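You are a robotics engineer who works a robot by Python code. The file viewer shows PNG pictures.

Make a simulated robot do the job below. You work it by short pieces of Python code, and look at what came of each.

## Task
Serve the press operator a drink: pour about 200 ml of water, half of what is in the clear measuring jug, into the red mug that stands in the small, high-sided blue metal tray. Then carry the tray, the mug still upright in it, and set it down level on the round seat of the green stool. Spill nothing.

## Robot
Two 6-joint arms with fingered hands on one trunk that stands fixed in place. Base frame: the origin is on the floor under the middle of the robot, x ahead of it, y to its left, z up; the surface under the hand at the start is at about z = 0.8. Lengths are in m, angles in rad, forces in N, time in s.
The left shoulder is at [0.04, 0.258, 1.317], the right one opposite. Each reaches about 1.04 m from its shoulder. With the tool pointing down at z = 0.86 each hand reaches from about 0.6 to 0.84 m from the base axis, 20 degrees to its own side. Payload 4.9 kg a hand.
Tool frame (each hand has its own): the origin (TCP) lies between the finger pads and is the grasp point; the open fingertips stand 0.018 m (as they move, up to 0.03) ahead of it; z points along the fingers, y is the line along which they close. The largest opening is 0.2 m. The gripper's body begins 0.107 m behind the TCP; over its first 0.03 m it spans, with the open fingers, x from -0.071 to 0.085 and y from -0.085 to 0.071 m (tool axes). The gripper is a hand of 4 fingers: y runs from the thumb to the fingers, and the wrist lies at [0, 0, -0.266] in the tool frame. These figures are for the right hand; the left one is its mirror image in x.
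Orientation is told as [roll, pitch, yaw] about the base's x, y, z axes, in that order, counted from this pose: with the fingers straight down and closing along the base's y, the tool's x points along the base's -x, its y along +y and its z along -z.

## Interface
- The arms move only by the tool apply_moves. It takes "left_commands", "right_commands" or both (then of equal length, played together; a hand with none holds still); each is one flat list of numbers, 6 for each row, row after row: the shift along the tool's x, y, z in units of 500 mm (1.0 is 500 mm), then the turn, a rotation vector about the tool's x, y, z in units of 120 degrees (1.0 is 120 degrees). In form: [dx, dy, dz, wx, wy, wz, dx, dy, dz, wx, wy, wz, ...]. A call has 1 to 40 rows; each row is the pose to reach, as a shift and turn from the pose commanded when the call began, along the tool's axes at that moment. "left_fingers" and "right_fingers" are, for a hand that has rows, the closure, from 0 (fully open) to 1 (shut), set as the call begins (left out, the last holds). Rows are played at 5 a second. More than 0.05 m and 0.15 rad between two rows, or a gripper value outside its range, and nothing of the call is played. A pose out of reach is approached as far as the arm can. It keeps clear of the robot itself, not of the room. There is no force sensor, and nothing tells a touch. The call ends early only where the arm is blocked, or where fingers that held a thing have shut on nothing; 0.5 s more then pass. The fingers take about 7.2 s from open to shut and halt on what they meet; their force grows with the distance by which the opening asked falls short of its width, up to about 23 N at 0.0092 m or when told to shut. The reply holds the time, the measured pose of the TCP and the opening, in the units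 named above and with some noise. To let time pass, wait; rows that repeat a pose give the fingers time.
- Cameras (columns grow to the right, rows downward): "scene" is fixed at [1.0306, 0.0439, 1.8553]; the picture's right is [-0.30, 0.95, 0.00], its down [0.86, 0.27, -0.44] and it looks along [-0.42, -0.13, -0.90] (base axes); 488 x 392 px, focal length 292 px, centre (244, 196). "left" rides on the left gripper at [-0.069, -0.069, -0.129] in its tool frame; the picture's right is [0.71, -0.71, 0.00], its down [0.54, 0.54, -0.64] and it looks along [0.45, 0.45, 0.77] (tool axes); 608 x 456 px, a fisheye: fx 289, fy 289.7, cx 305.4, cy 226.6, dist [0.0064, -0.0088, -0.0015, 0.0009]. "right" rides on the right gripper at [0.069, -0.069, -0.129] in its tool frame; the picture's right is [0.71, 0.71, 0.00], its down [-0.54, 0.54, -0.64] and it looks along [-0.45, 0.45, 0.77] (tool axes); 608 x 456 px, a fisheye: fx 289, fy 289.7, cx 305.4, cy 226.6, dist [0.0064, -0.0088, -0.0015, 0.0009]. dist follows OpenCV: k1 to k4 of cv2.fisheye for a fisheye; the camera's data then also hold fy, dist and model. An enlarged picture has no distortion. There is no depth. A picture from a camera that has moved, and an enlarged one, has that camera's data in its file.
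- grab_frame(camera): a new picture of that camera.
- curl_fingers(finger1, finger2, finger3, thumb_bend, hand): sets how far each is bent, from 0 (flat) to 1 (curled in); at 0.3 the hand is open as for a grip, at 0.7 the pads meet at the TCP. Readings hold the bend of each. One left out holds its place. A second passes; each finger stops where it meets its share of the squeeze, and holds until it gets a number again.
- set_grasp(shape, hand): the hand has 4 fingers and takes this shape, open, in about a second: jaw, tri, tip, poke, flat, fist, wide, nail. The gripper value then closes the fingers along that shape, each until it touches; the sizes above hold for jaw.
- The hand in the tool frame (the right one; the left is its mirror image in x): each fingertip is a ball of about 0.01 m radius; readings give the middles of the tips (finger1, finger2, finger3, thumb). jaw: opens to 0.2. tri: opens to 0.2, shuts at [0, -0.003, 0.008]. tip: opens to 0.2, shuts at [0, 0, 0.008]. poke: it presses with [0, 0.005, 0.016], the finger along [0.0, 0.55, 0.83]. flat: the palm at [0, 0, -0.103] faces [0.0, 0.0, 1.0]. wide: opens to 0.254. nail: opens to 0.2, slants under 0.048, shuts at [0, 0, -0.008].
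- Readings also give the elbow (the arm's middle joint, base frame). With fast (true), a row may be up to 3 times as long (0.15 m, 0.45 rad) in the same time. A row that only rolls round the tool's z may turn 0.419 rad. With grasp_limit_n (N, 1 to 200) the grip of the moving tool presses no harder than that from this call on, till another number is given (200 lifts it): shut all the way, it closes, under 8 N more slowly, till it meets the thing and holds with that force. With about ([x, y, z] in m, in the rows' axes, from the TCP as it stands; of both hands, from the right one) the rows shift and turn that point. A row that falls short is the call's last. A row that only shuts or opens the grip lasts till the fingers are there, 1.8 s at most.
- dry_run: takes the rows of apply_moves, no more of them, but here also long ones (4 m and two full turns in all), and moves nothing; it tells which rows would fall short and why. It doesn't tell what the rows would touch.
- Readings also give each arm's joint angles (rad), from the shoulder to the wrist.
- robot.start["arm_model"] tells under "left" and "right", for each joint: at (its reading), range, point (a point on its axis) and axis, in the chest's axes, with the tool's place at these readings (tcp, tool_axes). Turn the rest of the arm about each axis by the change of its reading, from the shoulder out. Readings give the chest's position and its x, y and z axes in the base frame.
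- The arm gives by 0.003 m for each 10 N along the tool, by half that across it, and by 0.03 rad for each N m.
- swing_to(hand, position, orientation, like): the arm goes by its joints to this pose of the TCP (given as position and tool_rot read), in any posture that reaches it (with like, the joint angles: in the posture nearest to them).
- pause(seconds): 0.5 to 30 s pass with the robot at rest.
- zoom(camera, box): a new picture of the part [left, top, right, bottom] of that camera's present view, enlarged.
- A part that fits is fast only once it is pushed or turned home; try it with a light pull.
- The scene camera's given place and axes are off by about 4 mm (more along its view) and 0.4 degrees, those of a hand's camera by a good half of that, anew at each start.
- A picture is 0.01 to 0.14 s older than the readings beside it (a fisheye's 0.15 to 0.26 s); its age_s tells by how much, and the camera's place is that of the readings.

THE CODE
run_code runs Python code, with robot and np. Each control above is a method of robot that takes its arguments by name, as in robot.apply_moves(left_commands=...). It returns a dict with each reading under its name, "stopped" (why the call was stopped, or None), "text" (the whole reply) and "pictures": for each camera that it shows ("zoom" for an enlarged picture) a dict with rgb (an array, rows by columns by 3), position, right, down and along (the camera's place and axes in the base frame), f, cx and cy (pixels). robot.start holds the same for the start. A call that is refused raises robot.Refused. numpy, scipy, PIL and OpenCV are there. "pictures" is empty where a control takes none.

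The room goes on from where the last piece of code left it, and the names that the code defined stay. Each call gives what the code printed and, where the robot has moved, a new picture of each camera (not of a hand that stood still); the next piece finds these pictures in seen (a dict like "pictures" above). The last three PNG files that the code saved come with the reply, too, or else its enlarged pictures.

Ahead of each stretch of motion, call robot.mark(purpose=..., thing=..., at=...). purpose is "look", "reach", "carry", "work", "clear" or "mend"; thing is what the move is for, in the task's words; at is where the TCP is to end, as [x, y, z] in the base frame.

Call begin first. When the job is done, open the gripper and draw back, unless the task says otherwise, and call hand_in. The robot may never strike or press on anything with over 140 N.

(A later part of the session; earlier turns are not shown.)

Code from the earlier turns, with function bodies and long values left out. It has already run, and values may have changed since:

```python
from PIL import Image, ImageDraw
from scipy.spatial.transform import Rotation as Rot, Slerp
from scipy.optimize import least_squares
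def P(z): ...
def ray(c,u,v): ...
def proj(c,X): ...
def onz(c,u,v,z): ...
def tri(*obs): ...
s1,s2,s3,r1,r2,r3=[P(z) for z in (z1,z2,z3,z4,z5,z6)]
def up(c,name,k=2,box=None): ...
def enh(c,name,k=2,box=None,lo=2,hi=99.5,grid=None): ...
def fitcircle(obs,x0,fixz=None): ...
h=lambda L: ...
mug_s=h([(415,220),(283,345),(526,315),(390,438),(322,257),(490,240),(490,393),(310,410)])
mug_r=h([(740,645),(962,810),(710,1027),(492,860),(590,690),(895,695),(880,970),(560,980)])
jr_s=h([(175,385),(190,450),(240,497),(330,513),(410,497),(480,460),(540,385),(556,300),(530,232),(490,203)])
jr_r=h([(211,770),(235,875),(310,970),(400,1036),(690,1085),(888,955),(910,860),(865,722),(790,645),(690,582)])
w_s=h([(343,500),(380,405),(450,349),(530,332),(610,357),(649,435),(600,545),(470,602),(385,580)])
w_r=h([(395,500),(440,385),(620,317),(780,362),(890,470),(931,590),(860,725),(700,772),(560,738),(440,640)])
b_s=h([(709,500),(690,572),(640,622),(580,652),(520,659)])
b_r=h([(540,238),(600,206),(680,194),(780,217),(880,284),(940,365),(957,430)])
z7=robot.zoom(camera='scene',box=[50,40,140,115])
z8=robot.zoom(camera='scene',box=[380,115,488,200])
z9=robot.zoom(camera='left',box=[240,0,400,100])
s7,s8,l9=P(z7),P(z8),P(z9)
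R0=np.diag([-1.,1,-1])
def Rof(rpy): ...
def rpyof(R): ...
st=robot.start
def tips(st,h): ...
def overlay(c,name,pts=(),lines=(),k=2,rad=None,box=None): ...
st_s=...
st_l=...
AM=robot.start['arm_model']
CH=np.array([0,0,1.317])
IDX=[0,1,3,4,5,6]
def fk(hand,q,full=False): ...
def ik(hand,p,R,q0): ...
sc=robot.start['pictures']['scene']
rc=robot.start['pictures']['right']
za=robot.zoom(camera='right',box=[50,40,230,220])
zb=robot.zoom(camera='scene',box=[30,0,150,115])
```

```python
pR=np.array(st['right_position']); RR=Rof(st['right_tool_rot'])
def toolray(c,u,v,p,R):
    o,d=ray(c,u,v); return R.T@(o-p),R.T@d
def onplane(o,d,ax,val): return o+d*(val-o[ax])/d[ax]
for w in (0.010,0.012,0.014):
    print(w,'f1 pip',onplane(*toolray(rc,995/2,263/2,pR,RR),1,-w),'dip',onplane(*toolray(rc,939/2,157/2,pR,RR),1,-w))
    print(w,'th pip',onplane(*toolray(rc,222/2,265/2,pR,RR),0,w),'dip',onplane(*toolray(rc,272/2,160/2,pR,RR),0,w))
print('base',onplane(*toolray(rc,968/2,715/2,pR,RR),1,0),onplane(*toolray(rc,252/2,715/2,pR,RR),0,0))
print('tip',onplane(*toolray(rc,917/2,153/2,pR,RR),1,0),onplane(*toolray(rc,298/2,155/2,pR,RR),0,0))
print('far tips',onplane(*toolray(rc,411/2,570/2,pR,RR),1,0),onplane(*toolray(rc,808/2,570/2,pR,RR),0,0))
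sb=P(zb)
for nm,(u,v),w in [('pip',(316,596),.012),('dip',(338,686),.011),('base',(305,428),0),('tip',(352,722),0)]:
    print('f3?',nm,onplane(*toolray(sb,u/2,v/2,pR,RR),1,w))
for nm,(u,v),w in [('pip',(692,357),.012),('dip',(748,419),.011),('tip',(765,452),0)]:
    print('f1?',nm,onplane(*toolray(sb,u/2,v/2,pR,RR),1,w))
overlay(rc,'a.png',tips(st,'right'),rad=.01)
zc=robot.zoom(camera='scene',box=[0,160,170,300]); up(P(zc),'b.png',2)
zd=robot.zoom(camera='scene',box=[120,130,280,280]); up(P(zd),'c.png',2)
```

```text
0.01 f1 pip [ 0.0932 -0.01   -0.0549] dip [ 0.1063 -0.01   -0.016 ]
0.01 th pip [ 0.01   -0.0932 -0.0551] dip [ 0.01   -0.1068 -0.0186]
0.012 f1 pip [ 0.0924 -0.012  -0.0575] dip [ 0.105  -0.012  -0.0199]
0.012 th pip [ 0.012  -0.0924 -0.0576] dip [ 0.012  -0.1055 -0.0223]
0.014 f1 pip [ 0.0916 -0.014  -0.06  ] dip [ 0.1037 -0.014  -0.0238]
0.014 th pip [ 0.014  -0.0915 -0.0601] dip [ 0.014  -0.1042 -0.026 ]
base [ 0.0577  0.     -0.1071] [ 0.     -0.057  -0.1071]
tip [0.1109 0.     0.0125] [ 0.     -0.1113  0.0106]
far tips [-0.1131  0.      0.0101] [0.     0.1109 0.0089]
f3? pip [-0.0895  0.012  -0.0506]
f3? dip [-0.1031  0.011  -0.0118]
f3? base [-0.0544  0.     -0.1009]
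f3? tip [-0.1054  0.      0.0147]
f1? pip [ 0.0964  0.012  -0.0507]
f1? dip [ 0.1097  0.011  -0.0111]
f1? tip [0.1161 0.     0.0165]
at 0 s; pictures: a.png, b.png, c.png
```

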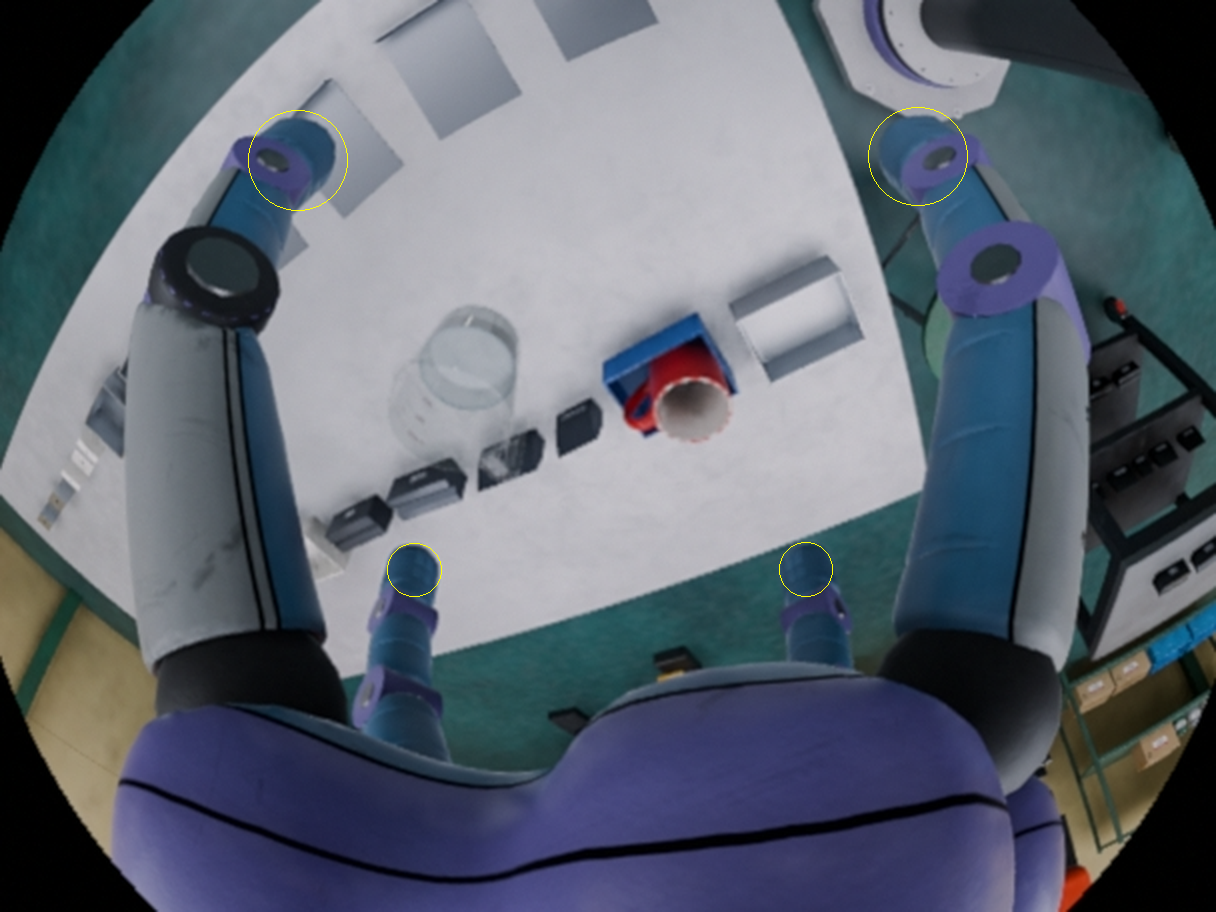

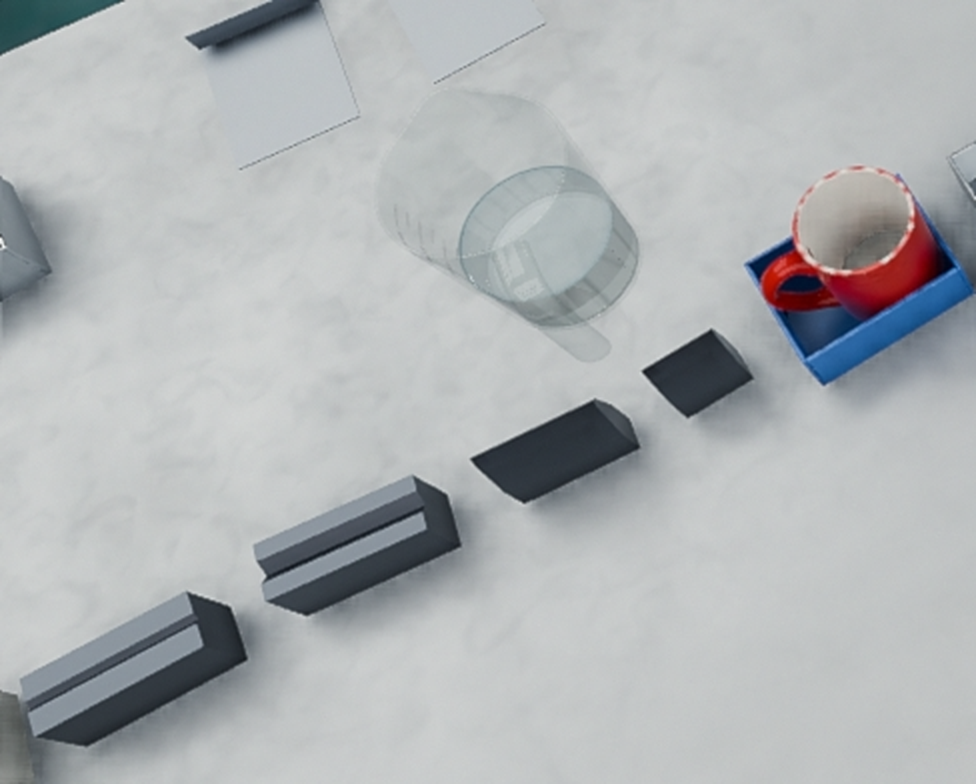

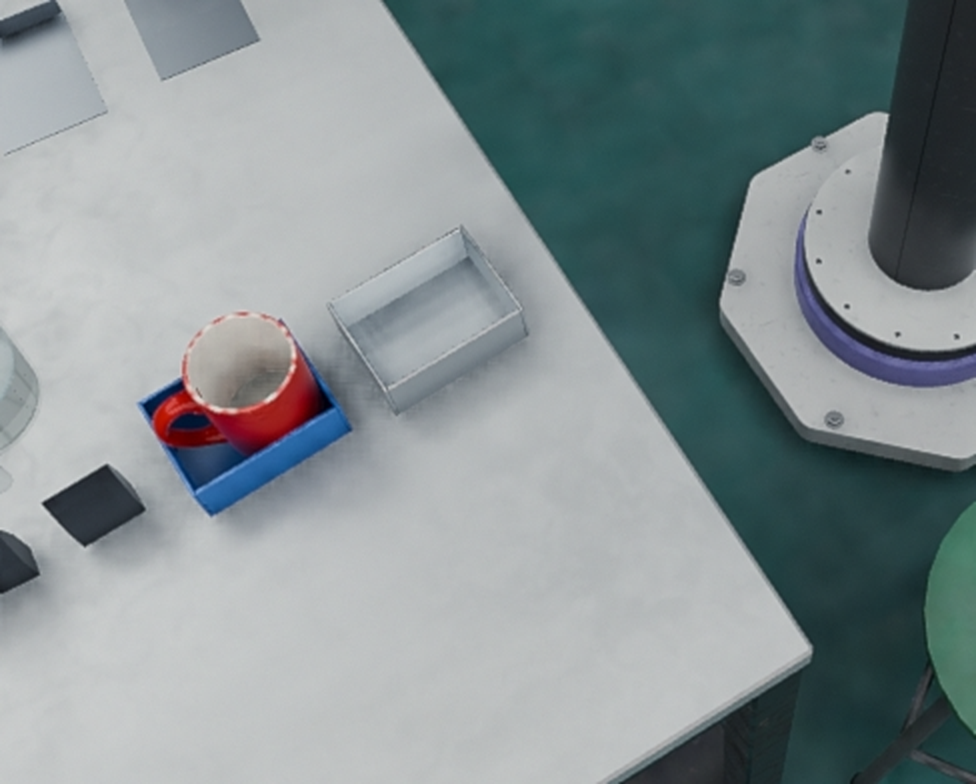

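```python
def adj(c,x):
    c=dict(c); Rd=Rot.from_rotvec(x[3:6]).as_matrix()
    c['position']=np.array(c['position'])+x[:3]
    for k in('right','down','along'): c[k]=Rd@np.array(c[k])
    return c
cmd={hh:(np.array(AM[hh]['tcp'])+CH,Rot.from_matrix(np.array(AM[hh]['tool_axes']).T).as_matrix()) for hh in('left','right')}
pR,RR=cmd['right']; pL,RL=cmd['left']
known=[(sb,(316/2,596/2),pR+RR@[-.0925,.012,-.0572]),(sb,(338/2,686/2),pR+RR@[-.106,.011,-.018]),
       (sb,(692/2,357/2),pR+RR@[.0925,.012,-.0572]),(sb,(748/2,419/2),pR+RR@[.106,.011,-.018]),
       (sb,(611/2,581/2),pR+RR@[-.012,.0925,-.0572]),(sb,(671/2,667/2),pR+RR@[-.011,.106,-.018]),
       (s8,(583/2,504/2),pL+RL@[-.0925,-.012,-.0572]),(s8,(499/2,616/2),pL+RL@[-.106,-.011,-.018]),
       (s8,(168/2,260/2),pL+RL@[-.011,-.106,-.018]),(s8,(930/2,441/2),pL+RL@[-.011,.106,-.018])]
pairs=[((s1,92,207.5),(r1,98,343)),((s1,246.5,117.5),(r1,391,184)),((s1,153,305),(r1,222.5,504.5)),((s1,309,211),(r1,502,368)),
       ((s1,295.5,101),(r1,498,152)),((s1,358.5,195),(r1,596,344))]
tb=[(s1,171,330,(s1,153,305)),(s1,323,237,(s1,309,211)),(r1,99,279,(r1,98,343)),(r1,377,124.5,(r1,391,184))]
circ=[[(s1,mug_s,0),(r1,mug_r,1)],[(s2,jr_s,0),(r2,jr_r,1)],[(s2,w_s,0),(r2,w_r,1)],[(s3,st_s,0),(l9,st_l,2)]]
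def res(x):
    X=[x[0:6],x[6:12],x[12:18]]; r=[]
    r+=list(X[0][:3]/.005)+list(X[0][3:]/.007)
    for k in(1,2): r+=list(X[k][:3]/.001)+list(X[k][3:]/.003)
    for c,uv,W in known:
        o,d=ray(adj(c,X[0]),*uv); r+=list(np.cross(d,W-o)/.001)
    for a,b in pairs:
        o1,d1=ray(adj(a[0],X[0]),*a[1:]);o2,d2=ray(adj(b[0],X[1]),*b[1:]);n=np.cross(d1,d2);r.append((o1-o2)@n/np.linalg.norm(n)/.001)
    for i,cs in enumerate(circ):
        p=x[18+4*i:22+4*i]
        for c,pts,k in cs:
            ca=adj(c,X[k])
            for u,v in pts:
                W=onz(ca,u,v,p[2]); r.append((np.hypot(*(W[:2]-p[:2]))-p[3])/(.001 if i<3 else .002))
    return r
x0=np.r_[np.zeros(18),.6926,-.4131,.8954,.0395,.7514,-.6347,.9456,.0591,.7516,-.6356,.8547,.0509,.542,.2623,.4478,.16]
S=least_squares(res,x0); x=S.x; print(np.sqrt(np.mean(S.fun**2))); print(x[:18].reshape(3,6)); print(x[18:].reshape(4,4))
XS,XR=x[:6].copy(),x[6:12].copy()
TC=np.array([tri((adj(a[0],XS),*a[1:]),(adj(b[0],XR),*b[1:]))[0] for a,b in pairs]); print(TC)
# table height from the vertical edges of the tray
for c,u,v,i in [(adj(s1,XS),171,330,2),(adj(s1,XS),323,237,3),(adj(r1,XR),99,279,0),(adj(r1,XR),377,124.5,1)]:
    o,d=ray(c,u,v); t=(TC[i][:2]-o[:2])@d[:2]/(d[:2]@d[:2]); print('foot',o+t*d)
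A2,B2=adj(s2,XS),adj(r2,XR)
print('bottom',fitcircle([(A2,b_s),(B2,b_r)],[.72,-.62,.8,.05]))
sp=tri((A2,305/2,177/2),(B2,265/2,527/2)); print('spout',sp,np.degrees(np.arctan2(sp[0][1]-x[23],sp[0][0]-x[22])))
for nm,a,b in[('hend',(620,705),(960,825)),('htop',(480,580),(850,1100))]:
    w=tri((A2,a[0]/2,a[1]/2),(B2,b[0]/2,b[1]/2)); print(nm,w,np.degrees(np.arctan2(w[0][1]-x[23],w[0][0]-x[22])),np.hypot(w[0][1]-x[23],w[0][0]-x[22]))
```

```text
0.47326236910616165
[[ 0.0008  0.0013  0.0062 -0.0017 -0.0015  0.0044]
 [ 0.0002  0.0003 -0.0006  0.0017  0.0013  0.    ]
 [-0.     -0.      0.     -0.0001  0.     -0.    ]]
[[ 0.693  -0.4152  0.8965  0.0395]
 [ 0.7527 -0.6374  0.9439  0.0589]
 [ 0.7524 -0.6378  0.8546  0.051 ]
 [ 0.5419  0.2611  0.4457  0.1606]]
[[ 0.7276 -0.4979  0.8433]
 [ 0.6327 -0.4269  0.8425]
 [ 0.7797 -0.4265  0.8442]
 [ 0.6854 -0.3556  0.8431]
 [ 0.6099 -0.3992  0.8423]
 [ 0.6642 -0.3284  0.8425]]
foot [ 0.7812 -0.4273  0.799 ]
foot [ 0.6857 -0.3559  0.798 ]
foot [ 0.7276 -0.498   0.7987]
foot [ 0.6326 -0.4268  0.7981]
bottom (array([ 0.7524, -0.6379,  0.8019,  0.0503]), np.float64(0.000380640322272921))
spout (array([ 0.7057, -0.6906,  0.9455]), [0.0021, 0.0021]) -131.47973754587858
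hend (array([ 0.8124, -0.5662,  0.8325]), [0.001, 0.001]) 50.01328453942524 0.09291560339294117
htop (array([ 0.8096, -0.5747,  0.9268]), [0.0014, 0.0014]) 47.75077787600524 0.08466639259513462
at 0 s; pictures: none, as the robot has not moved
```

```python
rad=np.radians; deg=np.degrees
def Rz(a): return Rot.from_rotvec([0,0,rad(a)]).as_matrix()
def u_(az): return np.array([np.cos(rad(az)),np.sin(rad(az)),0])
def lean(az,a):  # turns 'up' toward azimuth az by a degrees
    return Rot.from_rotvec(np.cross([0,0,1],u_(az))*rad(a)).as_matrix()
def rows_of(hand,poses):
    p0,Rc=cmd[hand]; out=[]
    for p,R in poses:
        out+=list(Rc.T@(np.array(p)-p0)/.5)+list(Rot.from_matrix(Rc.T@R).as_rotvec()/rad(120))
    return [float(v) for v in out]
def steps(hand,poses):
    L=[cmd[hand]]+list(poses)
    return (round(max(np.linalg.norm(L[i+1][0]-L[i][0]) for i in range(len(poses))),4),
            round(max(Rot.from_matrix(L[i][1].T@L[i+1][1]).magnitude() for i in range(len(poses))),4))
last=dict(st)
def report(r,hs):
    for hh in hs:
        p=np.array(r[hh+'_position']); R=Rof(r[hh+'_tool_rot'])
        print(hh,'t',r['t'],'p',p,'err',p-cmd[hh][0],'rot err',Rot.from_matrix(R@cmd[hh][1].T).as_rotvec(),'w',r[hh+'_gripper_width'],'q',r[hh+'_joint angles'],'stopped',r['stopped'])
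def go(right=None,left=None,quiet=False,**kw):
    global last
    a=dict(kw)
    if right is not None: a['right_commands']=rows_of('right',right)
    if left is not None: a['left_commands']=rows_of('left',left)
    r=robot.apply_moves(**a); last=r
    if right is not None: cmd['right']=(np.array(right[-1][0]),right[-1][1])
    if left is not None: cmd['left']=(np.array(left[-1][0]),left[-1][1])
    if not quiet or r['stopped']: report(r,[k for k,v in(('right',right),('left',left)) if v is not None])
    return r
def ease(s): return s**3*(10-15*s+6*s*s)
def ease3(s): return s*s*(3-2*s)
def rint(Ra,Rb,s): return Rot.from_rotvec(s*Rot.from_matrix(Rb@Ra.T).as_rotvec()).as_matrix()@Ra
def bez(P_,s):
    P_=np.array(P_,float)
    while len(P_)>1: P_=P_[:-1]*(1-s)+P_[1:]*s
    return P_[0]
def path(a,b,n,via=(),e=ease3):
    return [(bez([a[0],*via,b[0]],e(i/n)),rint(a[1],b[1],e(i/n))) for i in range(1,n+1)]
def check(hand,poses,q=None,every=1):
    q=np.array(last[hand+'_joint angles']) if q is None else q
    for i,(p,R) in enumerate(poses):
        q,e=ik(hand,p,R,q); pts=fk(hand,q,True)[2]
        if i%every==0 or i==len(poses)-1 or e>1e-4: print(i,p,'q',np.round(q[IDX],2),'e %.4f'%e,'elbow',np.round(pts[3],2),'wrist',np.round(pts[5],2))
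    return q
JC=np.array([.7525,-.6377,.7995]); JAZ=-131.5; JH=.1445
Rg=lean(152,11)@Rz(JAZ+135)@R0
tipc=JC+[0,0,JH-.038]
pg=tipc-.019*Rg[:,2]
pre=(pg-.085*Rg[:,2]+np.array([.008,-.004,0]),Rg)
pth=path(cmd['right'],pre,13,via=[pre[0]-.09*Rg[:,2]])
print(steps('right',pth)); q=check('right',pth+[(pg,Rg)],every=4)
print(robot.dry_run(right_commands=rows_of('right',pth+[(pg,Rg)]))['text'])
# pour
Rj0=Rz(JAZ); LIP=np.array([.0705,0,JH])
Tp=Rj0.T@(pg-JC); TR=Rj0.T@Rg
def hand_of(pj,Rj): return pj+Rj@Tp,Rj@TR
MC=np.array([.693,-.4152,.8965])
def pourpose(az,th,back,hh):
    Rj=lean(az,th)@Rz(az); lip=MC-back*u_(az)+[0,0,hh]; return lip-Rj@LIP,Rj
for az in (170,185,200,228):
    print(az); check('right',[hand_of(*pourpose(az,th,.018,hh)) for th,hh in[(0,.13),(25,.08),(50,.03),(72,.025)]],q)
```

```text
(np.float64(0.0431), 0.0598)
0 [ 0.5121 -0.5764  1.222 ] q [-0.19  2.25  1.56 -1.39  1.65  1.48] e 0.0000 elbow [ 0.12 -0.55  1.54] wrist [ 0.51 -0.58  1.49]
4 [ 0.6293 -0.6029  1.1452] q [-0.67  2.48  1.21 -0.95  1.35  1.23] e 0.0000 elbow [ 0.25 -0.49  1.53] wrist [ 0.62 -0.59  1.41]
7 [ 0.7103 -0.6225  1.0709] q [-1.    2.57  0.91 -0.67  1.22  0.97] e 0.0089 elbow [ 0.32 -0.46  1.46] wrist [ 0.67 -0.61  1.33]
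8 [ 0.7255 -0.6266  1.0501] q [-1.05  2.57  0.87 -0.61  1.16  0.91] e 0.0152 elbow [ 0.33 -0.46  1.44] wrist [ 0.67 -0.61  1.31]
9 [ 0.7351 -0.6294  1.0327] q [-1.09  2.57  0.85 -0.57  1.11  0.86] e 0.0187 elbow [ 0.33 -0.46  1.43] wrist [ 0.67 -0.62  1.29]
10 [ 0.7402 -0.6312  1.0195] q [-1.12  2.57  0.84 -0.53  1.07  0.83] e 0.0201 elbow [ 0.34 -0.46  1.42] wrist [ 0.67 -0.62  1.28]
11 [ 0.7424 -0.6321  1.0111] q [-1.14  2.57  0.84 -0.52  1.05  0.8 ] e 0.0204 elbow [ 0.34 -0.46  1.42] wrist [ 0.67 -0.62  1.27]
12 [ 0.743  -0.6324  1.0081] q [-1.14  2.57  0.84 -0.51  1.04  0.8 ] e 0.0204 elbow [ 0.34 -0.46  1.42] wrist [ 0.67 -0.62  1.27]
13 [ 0.7493 -0.636   0.9247] q [-1.15  2.57  1.02 -0.52  0.77  0.97] e 0.0487 elbow [ 0.34 -0.46  1.41] wrist [ 0.65 -0.59  1.2 ]
right hand would fall short: row 8, 9, 10, 11, 12, 13, 14 (row 8: joint 2 at its end (1 is at the shoulder); short by 0.032 m and 0.052 rad; another posture of the arm reaches the last pose)
right fingertips at the last pose, as now bent (base frame): [[0.643, -0.644, 0.899], [0.745, -0.528, 0.906], [0.858, -0.629, 0.934], [0.756, -0.746, 0.928]]
170
0 [ 0.7799 -0.4269  1.0072] q [-0.81  2.57  1.45 -0.61  0.67  2.18] e 0.1600 elbow [ 0.29 -0.46  1.51] wrist [ 0.61 -0.51  1.27]
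1 [ 0.7816 -0.4272  0.9884] q [-0.82  2.57  1.61 -1.19  0.19  3.  ] e 0.1139 elbow [ 0.29 -0.46  1.51] wrist [ 0.57 -0.47  1.22]
2 [ 0.77   -0.4252  0.9674] q [-0.92  2.57  1.78  0.13 -0.62  2.09] e 0.0860 elbow [ 0.31 -0.46  1.48] wrist [ 0.51 -0.43  1.14]
3 [ 0.7507 -0.4218  0.9818] q [-1.03  2.57  1.87  0.11 -1.21  2.42] e 0.0780 elbow [ 0.32 -0.46  1.45] wrist [ 0.47 -0.42  1.08]
185
0 [ 0.78   -0.404   1.0072] q [-0.79  2.57  1.51 -0.59  0.59  1.95] e 0.1622 elbow [ 0.29 -0.46  1.51] wrist [ 0.6  -0.49  1.27]
1 [ 0.7817 -0.4039  0.9884] q [-0.82  2.57  1.64 -0.94  0.08  2.59] e 0.1037 elbow [ 0.29 -0.46  1.51] wrist [ 0.57 -0.46  1.22]
2 [ 0.77   -0.4049  0.9674] q [-0.94  2.57  1.75 -0.22 -0.57  2.21] e 0.0620 elbow [ 0.31 -0.46  1.48] wrist [ 0.52 -0.44  1.13]
3 [ 0.7504 -0.4066  0.9818] q [-1.07  2.57  1.81 -0.13 -1.17  2.48] e 0.0439 elbow [ 0.33 -0.46  1.44] wrist [ 0.47 -0.43  1.07]
200
0 [ 0.7742 -0.3819  1.0072] q [-0.76  2.57  1.57 -0.56  0.52  1.72] e 0.1603 elbow [ 0.28 -0.46  1.52] wrist [ 0.59 -0.48  1.26]
1 [ 0.7757 -0.3813  0.9884] q [-0.83  2.57  1.64  0.35  0.11  1.07] e 0.0931 elbow [ 0.29 -0.46  1.5 ] wrist [ 0.56 -0.46  1.21]
2 [ 0.7647 -0.3853  0.9674] q [-0.97  2.57  1.71  2.24  0.53 -0.99] e 0.0397 elbow [ 0.32 -0.46  1.47] wrist [ 0.53 -0.45  1.13]
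3 [ 0.7462 -0.3921  0.9818] q [-1.12  2.57  1.73  2.12  1.14 -1.18] e 0.0126 elbow [ 0.34 -0.46  1.43] wrist [ 0.49 -0.44  1.06]
228
0 [ 0.749  -0.3477  1.0072] q [-0.72  2.57  1.67 -0.5   0.44  1.25] e 0.1458 elbow [ 0.27 -0.46  1.53] wrist [ 0.57 -0.46  1.26]
1 [ 0.7501 -0.3465  0.9884] q [-0.84  2.57  1.63  0.53  0.34  0.38] e 0.0733 elbow [ 0.29 -0.46  1.5 ] wrist [ 0.57 -0.47  1.21]
2 [ 0.7423 -0.3552  0.9674] q [-1.03  2.57  1.55  1.32  0.65 -0.47] e 0.0103 elbow [ 0.33 -0.46  1.45] wrist [ 0.56 -0.48  1.13]
3 [ 0.7291 -0.3698  0.9818] q [-1.15  2.48  1.52  1.37  1.13 -0.79] e 0.0092 elbow [ 0.32 -0.49  1.41] wrist [ 0.52 -0.52  1.06]
at 0 s; pictures: scene
```

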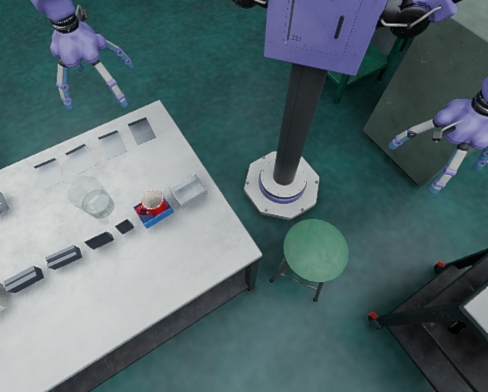

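```python
rng=np.random.default_rng(0)
def allik(hand,p,R,n=40):
    m=AM[hand]; sols=[]
    for _ in range(n):
        q0=np.array([rng.uniform(*m['range'][i]) for i in range(7)])
        q,e=ik(hand,p,R,q0)
        if e<2e-4 and not any(np.abs(q-s).max()<.03 for s in sols): sols.append(q)
    return sorted(sols,key=lambda q:(round(q[0],1),q[4]))
def show(nm,hand,p,R,n=40):
    print(nm,p); S_=allik(hand,p,R,n)
    for q in S_:
        pts=fk(hand,q,True)[2]; print('   ',np.round(q[IDX],2),'elbow',np.round(pts[3],2),'wrist',np.round(pts[5],2))
    return S_
show('start','right',*cmd['right'])
show('pre','right',*pre); show('grasp','right',pg,Rg)
for az in (170,200,228):
    for th,hh in[(0,.13),(25,.08),(50,.03),(72,.025)]:
        show(f'pour {az} {th}','right',*hand_of(*pourpose(az,th,.018,hh)),n=20)
TCc=TC[:4].mean(0); TAZ=deg(np.arctan2(*((TC[1]+TC[3]-TC[0]-TC[2])[1::-1]))); print(TCc,TAZ)
show('tray','right',np.array([TCc[0],TCc[1],.84]),lean(TAZ,4)@Rz(TAZ-180)@R0)
show('relay R','right',np.array([.66,-.19,.84]),lean(TAZ,4)@Rz(TAZ-180)@R0)
show('start L','left',*cmd['left'])
show('relay L','left',np.array([.66,-.19,.84]),lean(TAZ,7)@Rz(TAZ-180)@R0)
show('stool L','left',np.array([.542,.261,.486]),lean(180,7)@R0);
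```

```text
start [ 0.5046 -0.5747  1.2264]
    [-0.16  2.23  1.58 -1.42  1.68  1.49] elbow [ 0.11 -0.55  1.54] wrist [ 0.5  -0.57  1.49]
    [-0.16  2.23  1.58  2.74 -1.68 -0.63] elbow [ 0.11 -0.55  1.54] wrist [ 0.5  -0.57  1.49]
pre [ 0.743  -0.6324  1.0081]
    [ 1.09  0.52  0.7   0.9  -2.01 -1.38] elbow [ 0.34 -0.45  1.2 ] wrist [ 0.7  -0.61  1.27]
    [1.09 0.52 0.69 2.7  2.01 0.43] elbow [ 0.34 -0.45  1.2 ] wrist [ 0.7  -0.61  1.27]
grasp [ 0.7493 -0.636   0.9247]
    [ 1.09  0.5   0.48  0.74 -1.72 -1.54] elbow [ 0.35 -0.44  1.2 ] wrist [ 0.7  -0.61  1.19]
    [1.09 0.5  0.48 2.83 1.72 0.54] elbow [ 0.35 -0.44  1.2 ] wrist [ 0.7  -0.61  1.19]
pour 170 0 [ 0.7799 -0.4269  1.0072]
    [ 1.14  0.17  0.69  0.69 -2.25  0.02] elbow [ 0.39 -0.32  1.19] wrist [ 0.78 -0.38  1.27]
    [1.14 0.17 0.69 2.21 2.25 1.54] elbow [ 0.39 -0.32  1.19] wrist [ 0.78 -0.38  1.27]
pour 170 25 [ 0.7816 -0.4272  0.9884]
    [ 0.72  0.2   1.34  0.56 -1.95 -0.05] elbow [ 0.3  -0.33  1.06] wrist [ 0.67 -0.36  1.22]
    [0.72 0.2  1.34 2.44 1.95 1.82] elbow [ 0.3  -0.33  1.06] wrist [ 0.67 -0.36  1.22]
pour 170 50 [ 0.77   -0.4252  0.9674]
    [ 0.36  0.22  1.64  0.24 -1.35 -0.13] elbow [ 0.2  -0.34  0.99] wrist [ 0.57 -0.34  1.13]
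    [0.36 0.22 1.64 2.62 1.35 2.25] elbow [ 0.2  -0.34  0.99] wrist [ 0.57 -0.34  1.13]
pour 170 72 [ 0.7507 -0.4218  0.9818]
    [ 0.14  0.21  1.75 -0.2  -0.81 -0.  ] elbow [ 0.12 -0.34  0.96] wrist [ 0.51 -0.33  1.05]
    [0.14 0.21 1.75 2.52 0.81 2.71] elbow [ 0.12 -0.34  0.96] wrist [ 0.51 -0.33  1.05]
pour 200 0 [ 0.7742 -0.3819  1.0072]
    [ 1.    0.13  0.97  0.79 -2.34 -0.4 ] elbow [ 0.37 -0.31  1.14] wrist [ 0.75 -0.34  1.27]
    [1.   0.13 0.97 2.19 2.34 1.  ] elbow [ 0.37 -0.31  1.14] wrist [ 0.75 -0.34  1.27]
pour 200 25 [ 0.7757 -0.3813  0.9884]
    [ 0.65  0.26  1.43  0.86 -1.92 -0.51] elbow [ 0.28 -0.35  1.05] wrist [ 0.65 -0.38  1.22]
    [0.65 0.26 1.43 2.76 1.92 1.39] elbow [ 0.28 -0.35  1.05] wrist [ 0.65 -0.38  1.22]
pour 200 50 [ 0.7647 -0.3853  0.9674]
    [ 0.31  0.42  1.66  0.84 -1.21 -0.68] elbow [ 0.17 -0.41  1.  ] wrist [ 0.55 -0.41  1.13]
pour 200 72 [ 0.7462 -0.3921  0.9818]
    [ 0.08  0.53  1.72 -2.58  0.55  1.99] elbow [ 0.1  -0.45  1.  ] wrist [ 0.49 -0.43  1.05]
    [ 0.08  0.53  1.72  0.85 -0.55 -0.87] elbow [ 0.1  -0.45  1.  ] wrist [ 0.49 -0.43  1.05]
pour 228 0 [ 0.749  -0.3477  1.0072]
    [ 0.86  0.12  1.22  0.96 -2.46 -0.75] elbow [ 0.34 -0.3   1.1 ] wrist [ 0.7  -0.32  1.27]
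    [0.86 0.12 1.22 2.19 2.46 0.48] elbow [ 0.34 -0.3   1.1 ] wrist [ 0.7  -0.32  1.27]
pour 228 25 [ 0.7501 -0.3465  0.9884]
    [ 0.62  0.33  1.46  1.2  -1.99 -0.9 ] elbow [ 0.27 -0.38  1.05] wrist [ 0.63 -0.4   1.22]
pour 228 50 [ 0.7423 -0.3552  0.9674]
    [ 0.35  0.54  1.53 -2.43  1.33  1.17] elbow [ 0.18 -0.45  1.03] wrist [ 0.57 -0.48  1.13]
    [ 0.35  0.54  1.53  1.46 -1.33 -1.22] elbow [ 0.18 -0.45  1.03] wrist [ 0.57 -0.48  1.13]
pour 228 72 [ 0.7291 -0.3698  0.9818]
    [ 0.19  0.65  1.48 -1.68  0.92  0.94] elbow [ 0.13 -0.48  1.03] wrist [ 0.52 -0.52  1.05]
    [ 0.19  0.65  1.48  1.94 -0.92 -1.71] elbow [ 0.13 -0.48  1.03] wrist [ 0.52 -0.52  1.05]
[ 0.7063 -0.4267  0.8433] 143.11817937546917
tray [ 0.7063 -0.4267  0.84  ]
    [ 0.71  0.26  1.03  0.88 -2.09 -0.36] elbow [ 0.3  -0.36  1.06] wrist [ 0.69 -0.42  1.11]
    [0.71 0.26 1.03 2.6  2.09 1.36] elbow [ 0.3  -0.36  1.06] wrist [ 0.69 -0.42  1.11]
relay R [ 0.66 -0.19  0.84]
    [ 0.54 -0.16  1.34  0.65 -2.3  -0.06] elbow [ 0.26 -0.2   1.02] wrist [ 0.65 -0.18  1.11]
    [ 0.54 -0.16  1.34  2.11  2.29  1.4 ] elbow [ 0.26 -0.2   1.02] wrist [ 0.65 -0.18  1.11]
start L [0.444  0.4056 1.2008]
    [-0.02  2.39  2.05 -1.22  1.42 -1.63] elbow [0.08 0.51 1.59] wrist [0.44 0.41 1.47]
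    [-0.02  2.39  2.05  2.73 -1.42  2.32] elbow [0.08 0.51 1.59] wrist [0.44 0.41 1.47]
relay L [ 0.66 -0.19  0.84]
stool L [0.542 0.261 0.486]
    [ 0.28  0.    0.79  0.31 -1.12  1.87] elbow [0.18 0.26 0.97] wrist [0.51 0.26 0.75]
    [ 0.28  0.    0.79  2.84  1.12 -1.88] elbow [0.18 0.26 0.97] wrist [0.51 0.26 0.75]
at 0 s; pictures: none, as the robot has not moved
```

```python
q0=np.array(AM['right']['at'])
def swingcheck(hand,q0,q1,pr=True):
    a=fk(hand,q0)[0]; b=fk(hand,q1)[0]; md=0; mz=9
    for s in np.linspace(0,1,11):
        p,R,pts=fk(hand,q0+(q1-q0)*s,True); t=np.clip((p-a)@(b-a)/((b-a)@(b-a)),0,1); d=np.linalg.norm(p-a-t*(b-a)); md=max(md,d); mz=min(mz,p[2])
        if pr: print('  %.1f'%s,np.round(p,2),'dev %.2f'%d,'z axis',np.round(R[:,2],2),'elbow',np.round(pts[3],2),'wrist',np.round(pts[5],2))
    return md,mz
sw=(np.array([.715,-.62,1.12]),Rg)
for q in show('sw','right',*sw): print(swingcheck('right',q0,q))
sd=adj(P(zd),XS)
e=[onz(sd,u/2,v/2,.799) for u,v in[(384,0),(600,327),(812,648),(597,783)]]; print(np.array(e))
print(deg(np.arctan2(*(e[2]-e[0])[1::-1])),deg(np.arctan2(*(e[3]-e[2])[1::-1])))
r3a=adj(r3,XR); print(onz(r3a,537,0,.799),onz(r3a,607,320,.799),onz(r3a,607,399,.799),onz(r3a,200,531,.799))
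ze=robot.zoom(camera='scene',box=[215,215,285,275]); up(P(ze),'a.png',2)
up(sc,'b.png',2); up(robot.start['pictures']['left'],'c.png',2)
```

```text
sw [ 0.715 -0.62   1.12 ]
    [ 1.12  0.56  0.93  1.2  -2.45 -1.07] elbow [ 0.34 -0.46  1.21] wrist [ 0.67 -0.6   1.38]
    [1.12 0.56 0.93 2.44 2.45 0.18] elbow [ 0.34 -0.46  1.21] wrist [ 0.67 -0.6   1.38]
  0.0 [ 0.5  -0.57  1.23] dev 0.00 z axis [ 0.  0. -1.] elbow [ 0.11 -0.55  1.54] wrist [ 0.5  -0.57  1.49]
  0.1 [ 0.6  -0.58  1.28] dev 0.09 z axis [ 0.48  0.21 -0.85] elbow [ 0.08 -0.59  1.49] wrist [ 0.47 -0.63  1.51]
  0.2 [ 0.67 -0.61  1.38] dev 0.22 z axis [ 0.85  0.28 -0.46] elbow [ 0.06 -0.61  1.44] wrist [ 0.45 -0.69  1.5 ]
  0.3 [ 0.69 -0.7   1.49] dev 0.34 z axis [0.99 0.12 0.01] elbow [ 0.06 -0.63  1.38] wrist [ 0.43 -0.73  1.48]
  0.4 [ 0.67 -0.82  1.54] dev 0.43 z axis [ 0.92 -0.22  0.33] elbow [ 0.07 -0.63  1.33] wrist [ 0.43 -0.76  1.45]
  0.5 [ 0.63 -0.94  1.51] dev 0.47 z axis [ 0.73 -0.6   0.34] elbow [ 0.1  -0.63  1.27] wrist [ 0.44 -0.78  1.42]
  0.6 [ 0.61 -1.    1.41] dev 0.46 z axis [ 0.55 -0.84  0.06] elbow [ 0.14 -0.61  1.23] wrist [ 0.47 -0.78  1.39]
  0.7 [ 0.62 -0.98  1.27] dev 0.39 z axis [ 0.44 -0.83 -0.34] elbow [ 0.19 -0.58  1.2 ] wrist [ 0.51 -0.76  1.36]
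  0.8 [ 0.66 -0.89  1.17] dev 0.28 z axis [ 0.37 -0.62 -0.69] elbow [ 0.24 -0.55  1.19] wrist [ 0.56 -0.72  1.35]
  0.9 [ 0.69 -0.75  1.12] dev 0.13 z axis [ 0.29 -0.32 -0.9 ] elbow [ 0.29 -0.51  1.19] wrist [ 0.62 -0.67  1.36]
  1.0 [ 0.71 -0.62  1.12] dev 0.00 z axis [ 0.17 -0.09 -0.98] elbow [ 0.34 -0.46  1.21] wrist [ 0.67 -0.6   1.38]
(np.float64(0.4735535847294811), np.float64(1.117096233828741))
  0.0 [ 0.5  -0.57  1.23] dev 0.00 z axis [ 0.  0. -1.] elbow [ 0.11 -0.55  1.54] wrist [ 0.5  -0.57  1.49]
  0.1 [ 0.51 -0.49  1.29] dev 0.10 z axis [ 0.13  0.54 -0.83] elbow [ 0.08 -0.59  1.49] wrist [ 0.47 -0.63  1.51]
  0.2 [ 0.5  -0.45  1.41] dev 0.22 z axis [ 0.21  0.91 -0.36] elbow [ 0.06 -0.61  1.44] wrist [ 0.45 -0.69  1.5 ]
  0.3 [ 0.46 -0.47  1.54] dev 0.34 z axis [0.12 0.97 0.23] elbow [ 0.06 -0.63  1.38] wrist [ 0.43 -0.73  1.48]
  0.4 [ 0.39 -0.58  1.64] dev 0.43 z axis [-0.13  0.7   0.71] elbow [ 0.07 -0.63  1.33] wrist [ 0.43 -0.76  1.45]
  0.5 [ 0.32 -0.72  1.65] dev 0.49 z axis [-0.45  0.2   0.87] elbow [ 0.1  -0.63  1.27] wrist [ 0.44 -0.78  1.42]
  0.6 [ 0.29 -0.87  1.56] dev 0.50 z axis [-0.67 -0.34  0.66] elbow [ 0.14 -0.61  1.23] wrist [ 0.47 -0.78  1.39]
  0.7 [ 0.33 -0.95  1.41] dev 0.45 z axis [-0.68 -0.71  0.17] elbow [ 0.19 -0.58  1.2 ] wrist [ 0.51 -0.76  1.36]
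  0.8 [ 0.44 -0.93  1.25] dev 0.37 z axis [-0.46 -0.8  -0.39] elbow [ 0.24 -0.55  1.19] wrist [ 0.56 -0.72  1.35]
  0.9 [ 0.58 -0.82  1.14] dev 0.22 z axis [-0.12 -0.56 -0.82] elbow [ 0.29 -0.51  1.19] wrist [ 0.62 -0.67  1.36]
  1.0 [ 0.71 -0.62  1.12] dev 0.00 z axis [ 0.17 -0.09 -0.98] elbow [ 0.34 -0.46  1.21] wrist [ 0.67 -0.6   1.38]
(np.float64(0.49582356998568816), np.float64(1.1199999999999948))
[[ 0.302  -0.493   0.799 ]
 [ 0.5475 -0.2063  0.799 ]
 [ 0.7425  0.0215  0.799 ]
 [ 0.8761 -0.0924  0.799 ]]
49.433631594762105 -40.45386411578958
[ 0.3759 -0.4088  0.799 ] [ 0.637  -0.0988  0.799 ] [0.7576 0.0078 0.799 ] [ 1.358  -0.5076  0.799 ]
at 0 s; pictures: a.png, b.png, c.png
```

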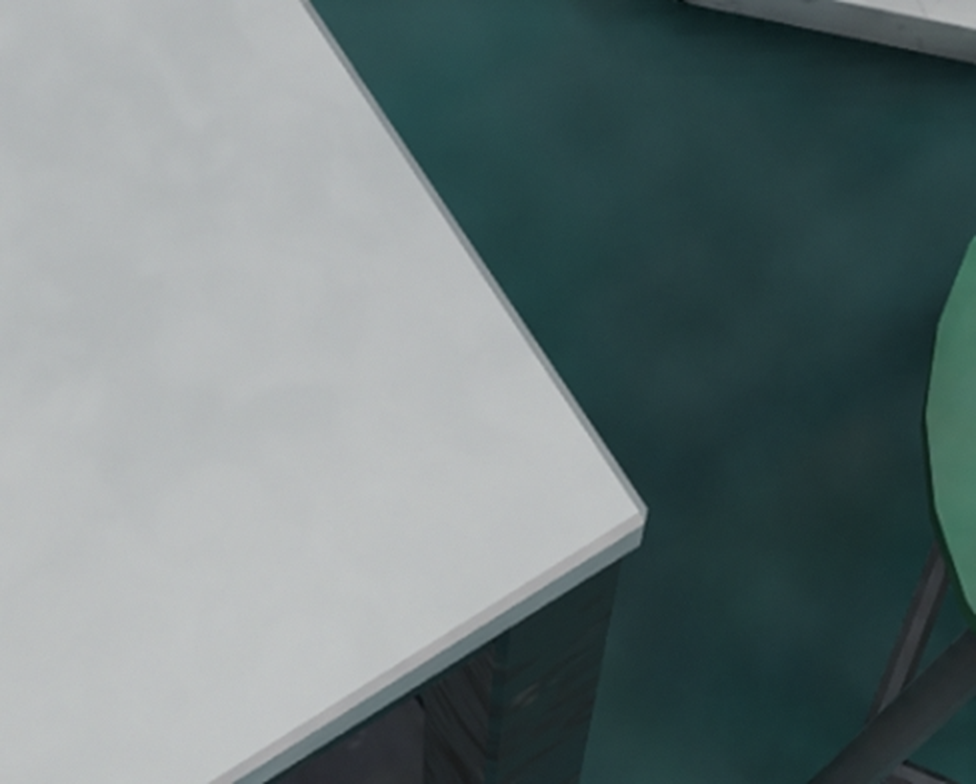

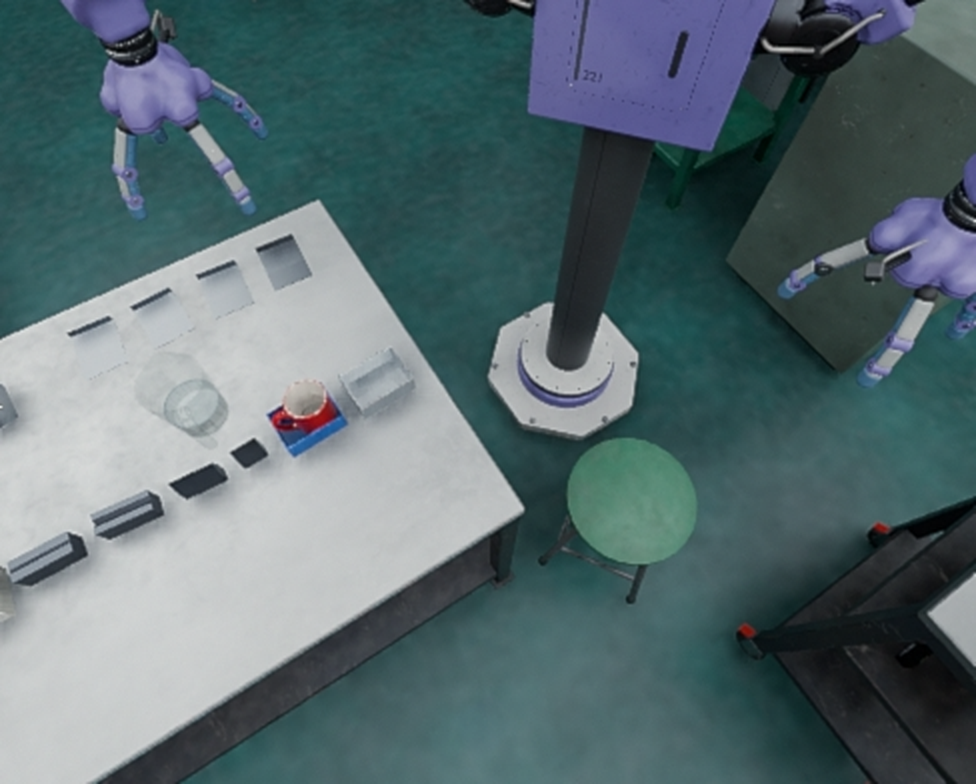

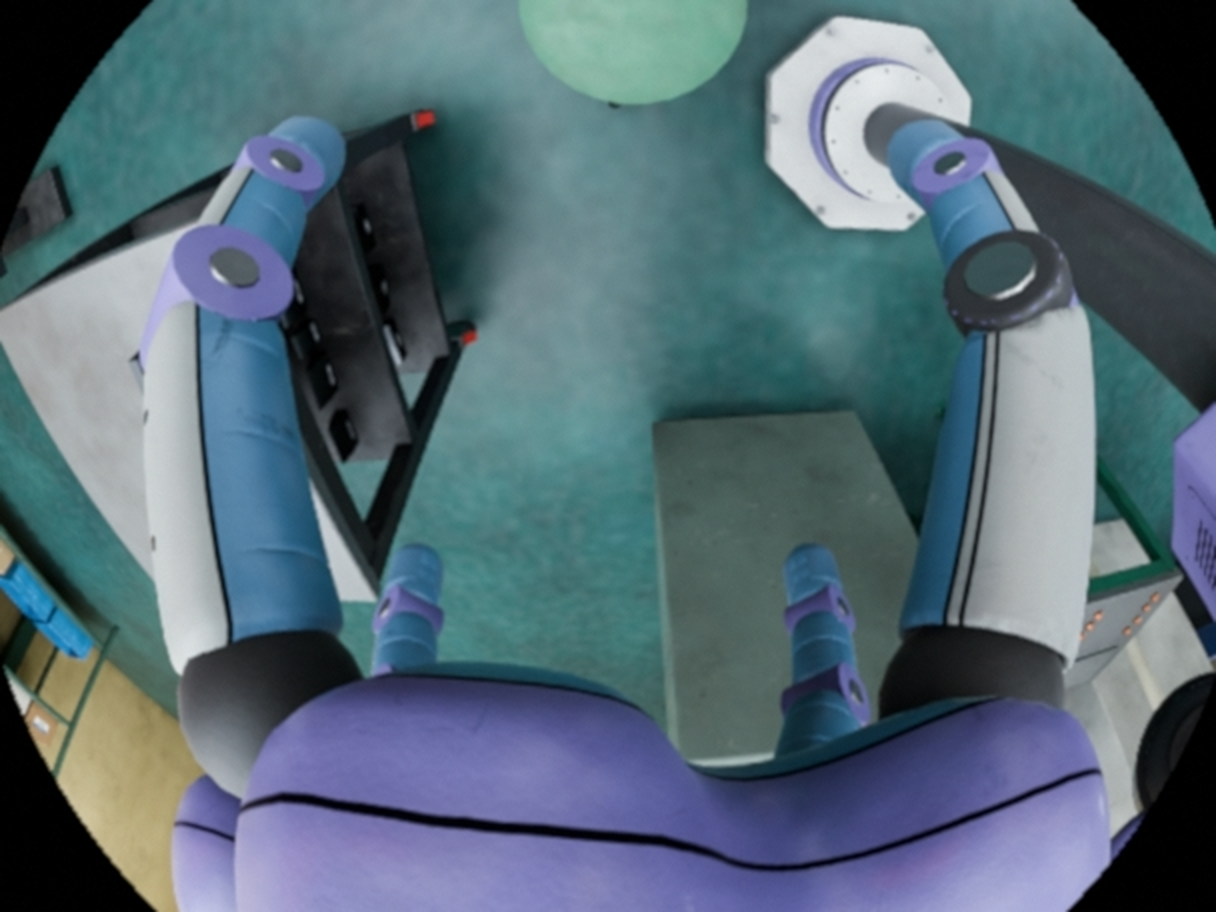

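```python
robot.mark(purpose='reach',thing='clear measuring jug',at=[float(v) for v in pg])
def swing(hand,pose,like):
    global last
    r=robot.swing_to(hand=hand,position=[float(v) for v in pose[0]],orientation=[float(v) for v in rpyof(pose[1])],like=[float(v) for v in like])
    last=r; cmd[hand]=(np.array(pose[0]),pose[1]); report(r,[hand]); return r
try:
    r=swing('right',sw,[1.12,.56,0,.93,1.2,-2.45,-1.07]); print(r['text'])
except robot.Refused as ex: print('refused',ex)
```

```text
right t 8.9 p [ 0.7143 -0.6205  1.1212] err [-0.0007 -0.0005  0.0012] rot err [-0.0026 -0.0018 -0.0008] w 0.2 q [1.115, 0.56, 0.0, 0.939, 1.199, -2.456, -1.065] stopped None
t: 8.9
left_position: [0.4436, 0.4049, 1.2018]
left_tool_rot: [0.001, 0.001, 0.0]
left_gripper_width: 0.1999
left_shape: jaw
left_bend: [0.3, 0.3, 0.3, 0.3]
left_fingertips: [[-0.1107, 0.0004, 0.0083], [0.0003, 0.1093, 0.0085], [0.1093, -0.0004, 0.0085], [0.0006, -0.11, 0.0081]]
left_joint angles: [-0.024, 2.395, 0.0, 2.054, -1.223, 1.421, -1.63]
left_elbow: [0.0787, 0.5141, 1.5852]
right_position: [0.7143, -0.6205, 1.1212]
right_tool_rot: [-0.104, -0.165, 0.069]
right_gripper_width: 0.2
right_shape: jaw
right_bend: [0.3, 0.3, 0.3, 0.3]
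right_fingertips: [[0.1102, 0.0002, 0.0079], [-0.0001, 0.109, 0.0083], [-0.1086, -0.0002, 0.0076], [0.0002, -0.1096, 0.0078]]
right_joint angles: [1.115, 0.56, 0.0, 0.939, 1.199, -2.456, -1.065]
right_elbow: [0.3366, -0.4569, 1.207]
chest position: [-0.0007, 0.0004, 1.3166]
chest axes: [[1.0, 0.0, 0.0], [0.0, 1.0, 0.0], [0.0, 0.0, 1.0]]
at 9 s; pictures: scene, right
```

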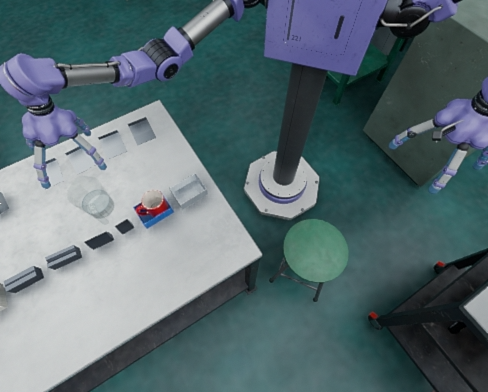

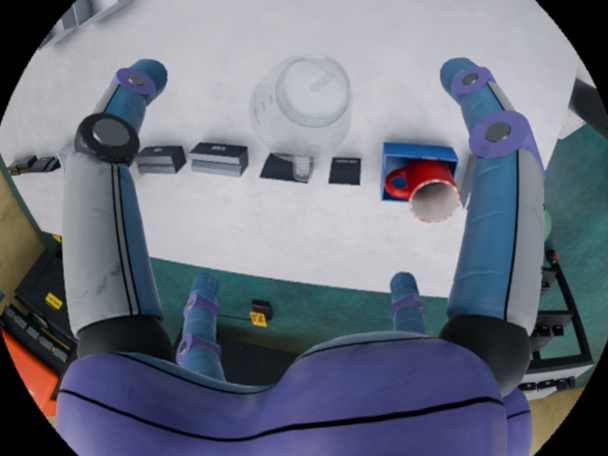

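```python
XRt=np.r_[RR.T@XR[:3],RR.T@XR[3:]]   # right camera's correction in the tool frame
def hcam(c,R): return adj(c,np.r_[R@XRt[:3],R@XRt[3:]])
def Z(cam,box):
    c=P(robot.zoom(camera=cam,box=[int(b) for b in box]))
    return adj(c,XS) if cam=='scene' else (hcam(c,cmd['right'][1]) if cam=='right' else c)
def circle(C,r,R=np.eye(3),n=60):
    t=np.linspace(0,2*np.pi,n); return np.array(C)+np.c_[r*np.cos(t),r*np.sin(t),0*t]@R.T
j2=Z('right',[235,45,370,190]); m2=Z('right',[370,130,475,230])
overlay(j2,'a.png',[JC+Rj0@LIP],[circle(JC+[0,0,JH],.0589),circle(JC+[0,0,.055],.051),circle(JC+[0,0,.002],.0503)])
enh(j2,'b.png',2,lo=10)
overlay(m2,'c.png',TC,[circle(MC,.0395)])
```

```text
at 9 s; pictures: a.png, b.png, c.png
```

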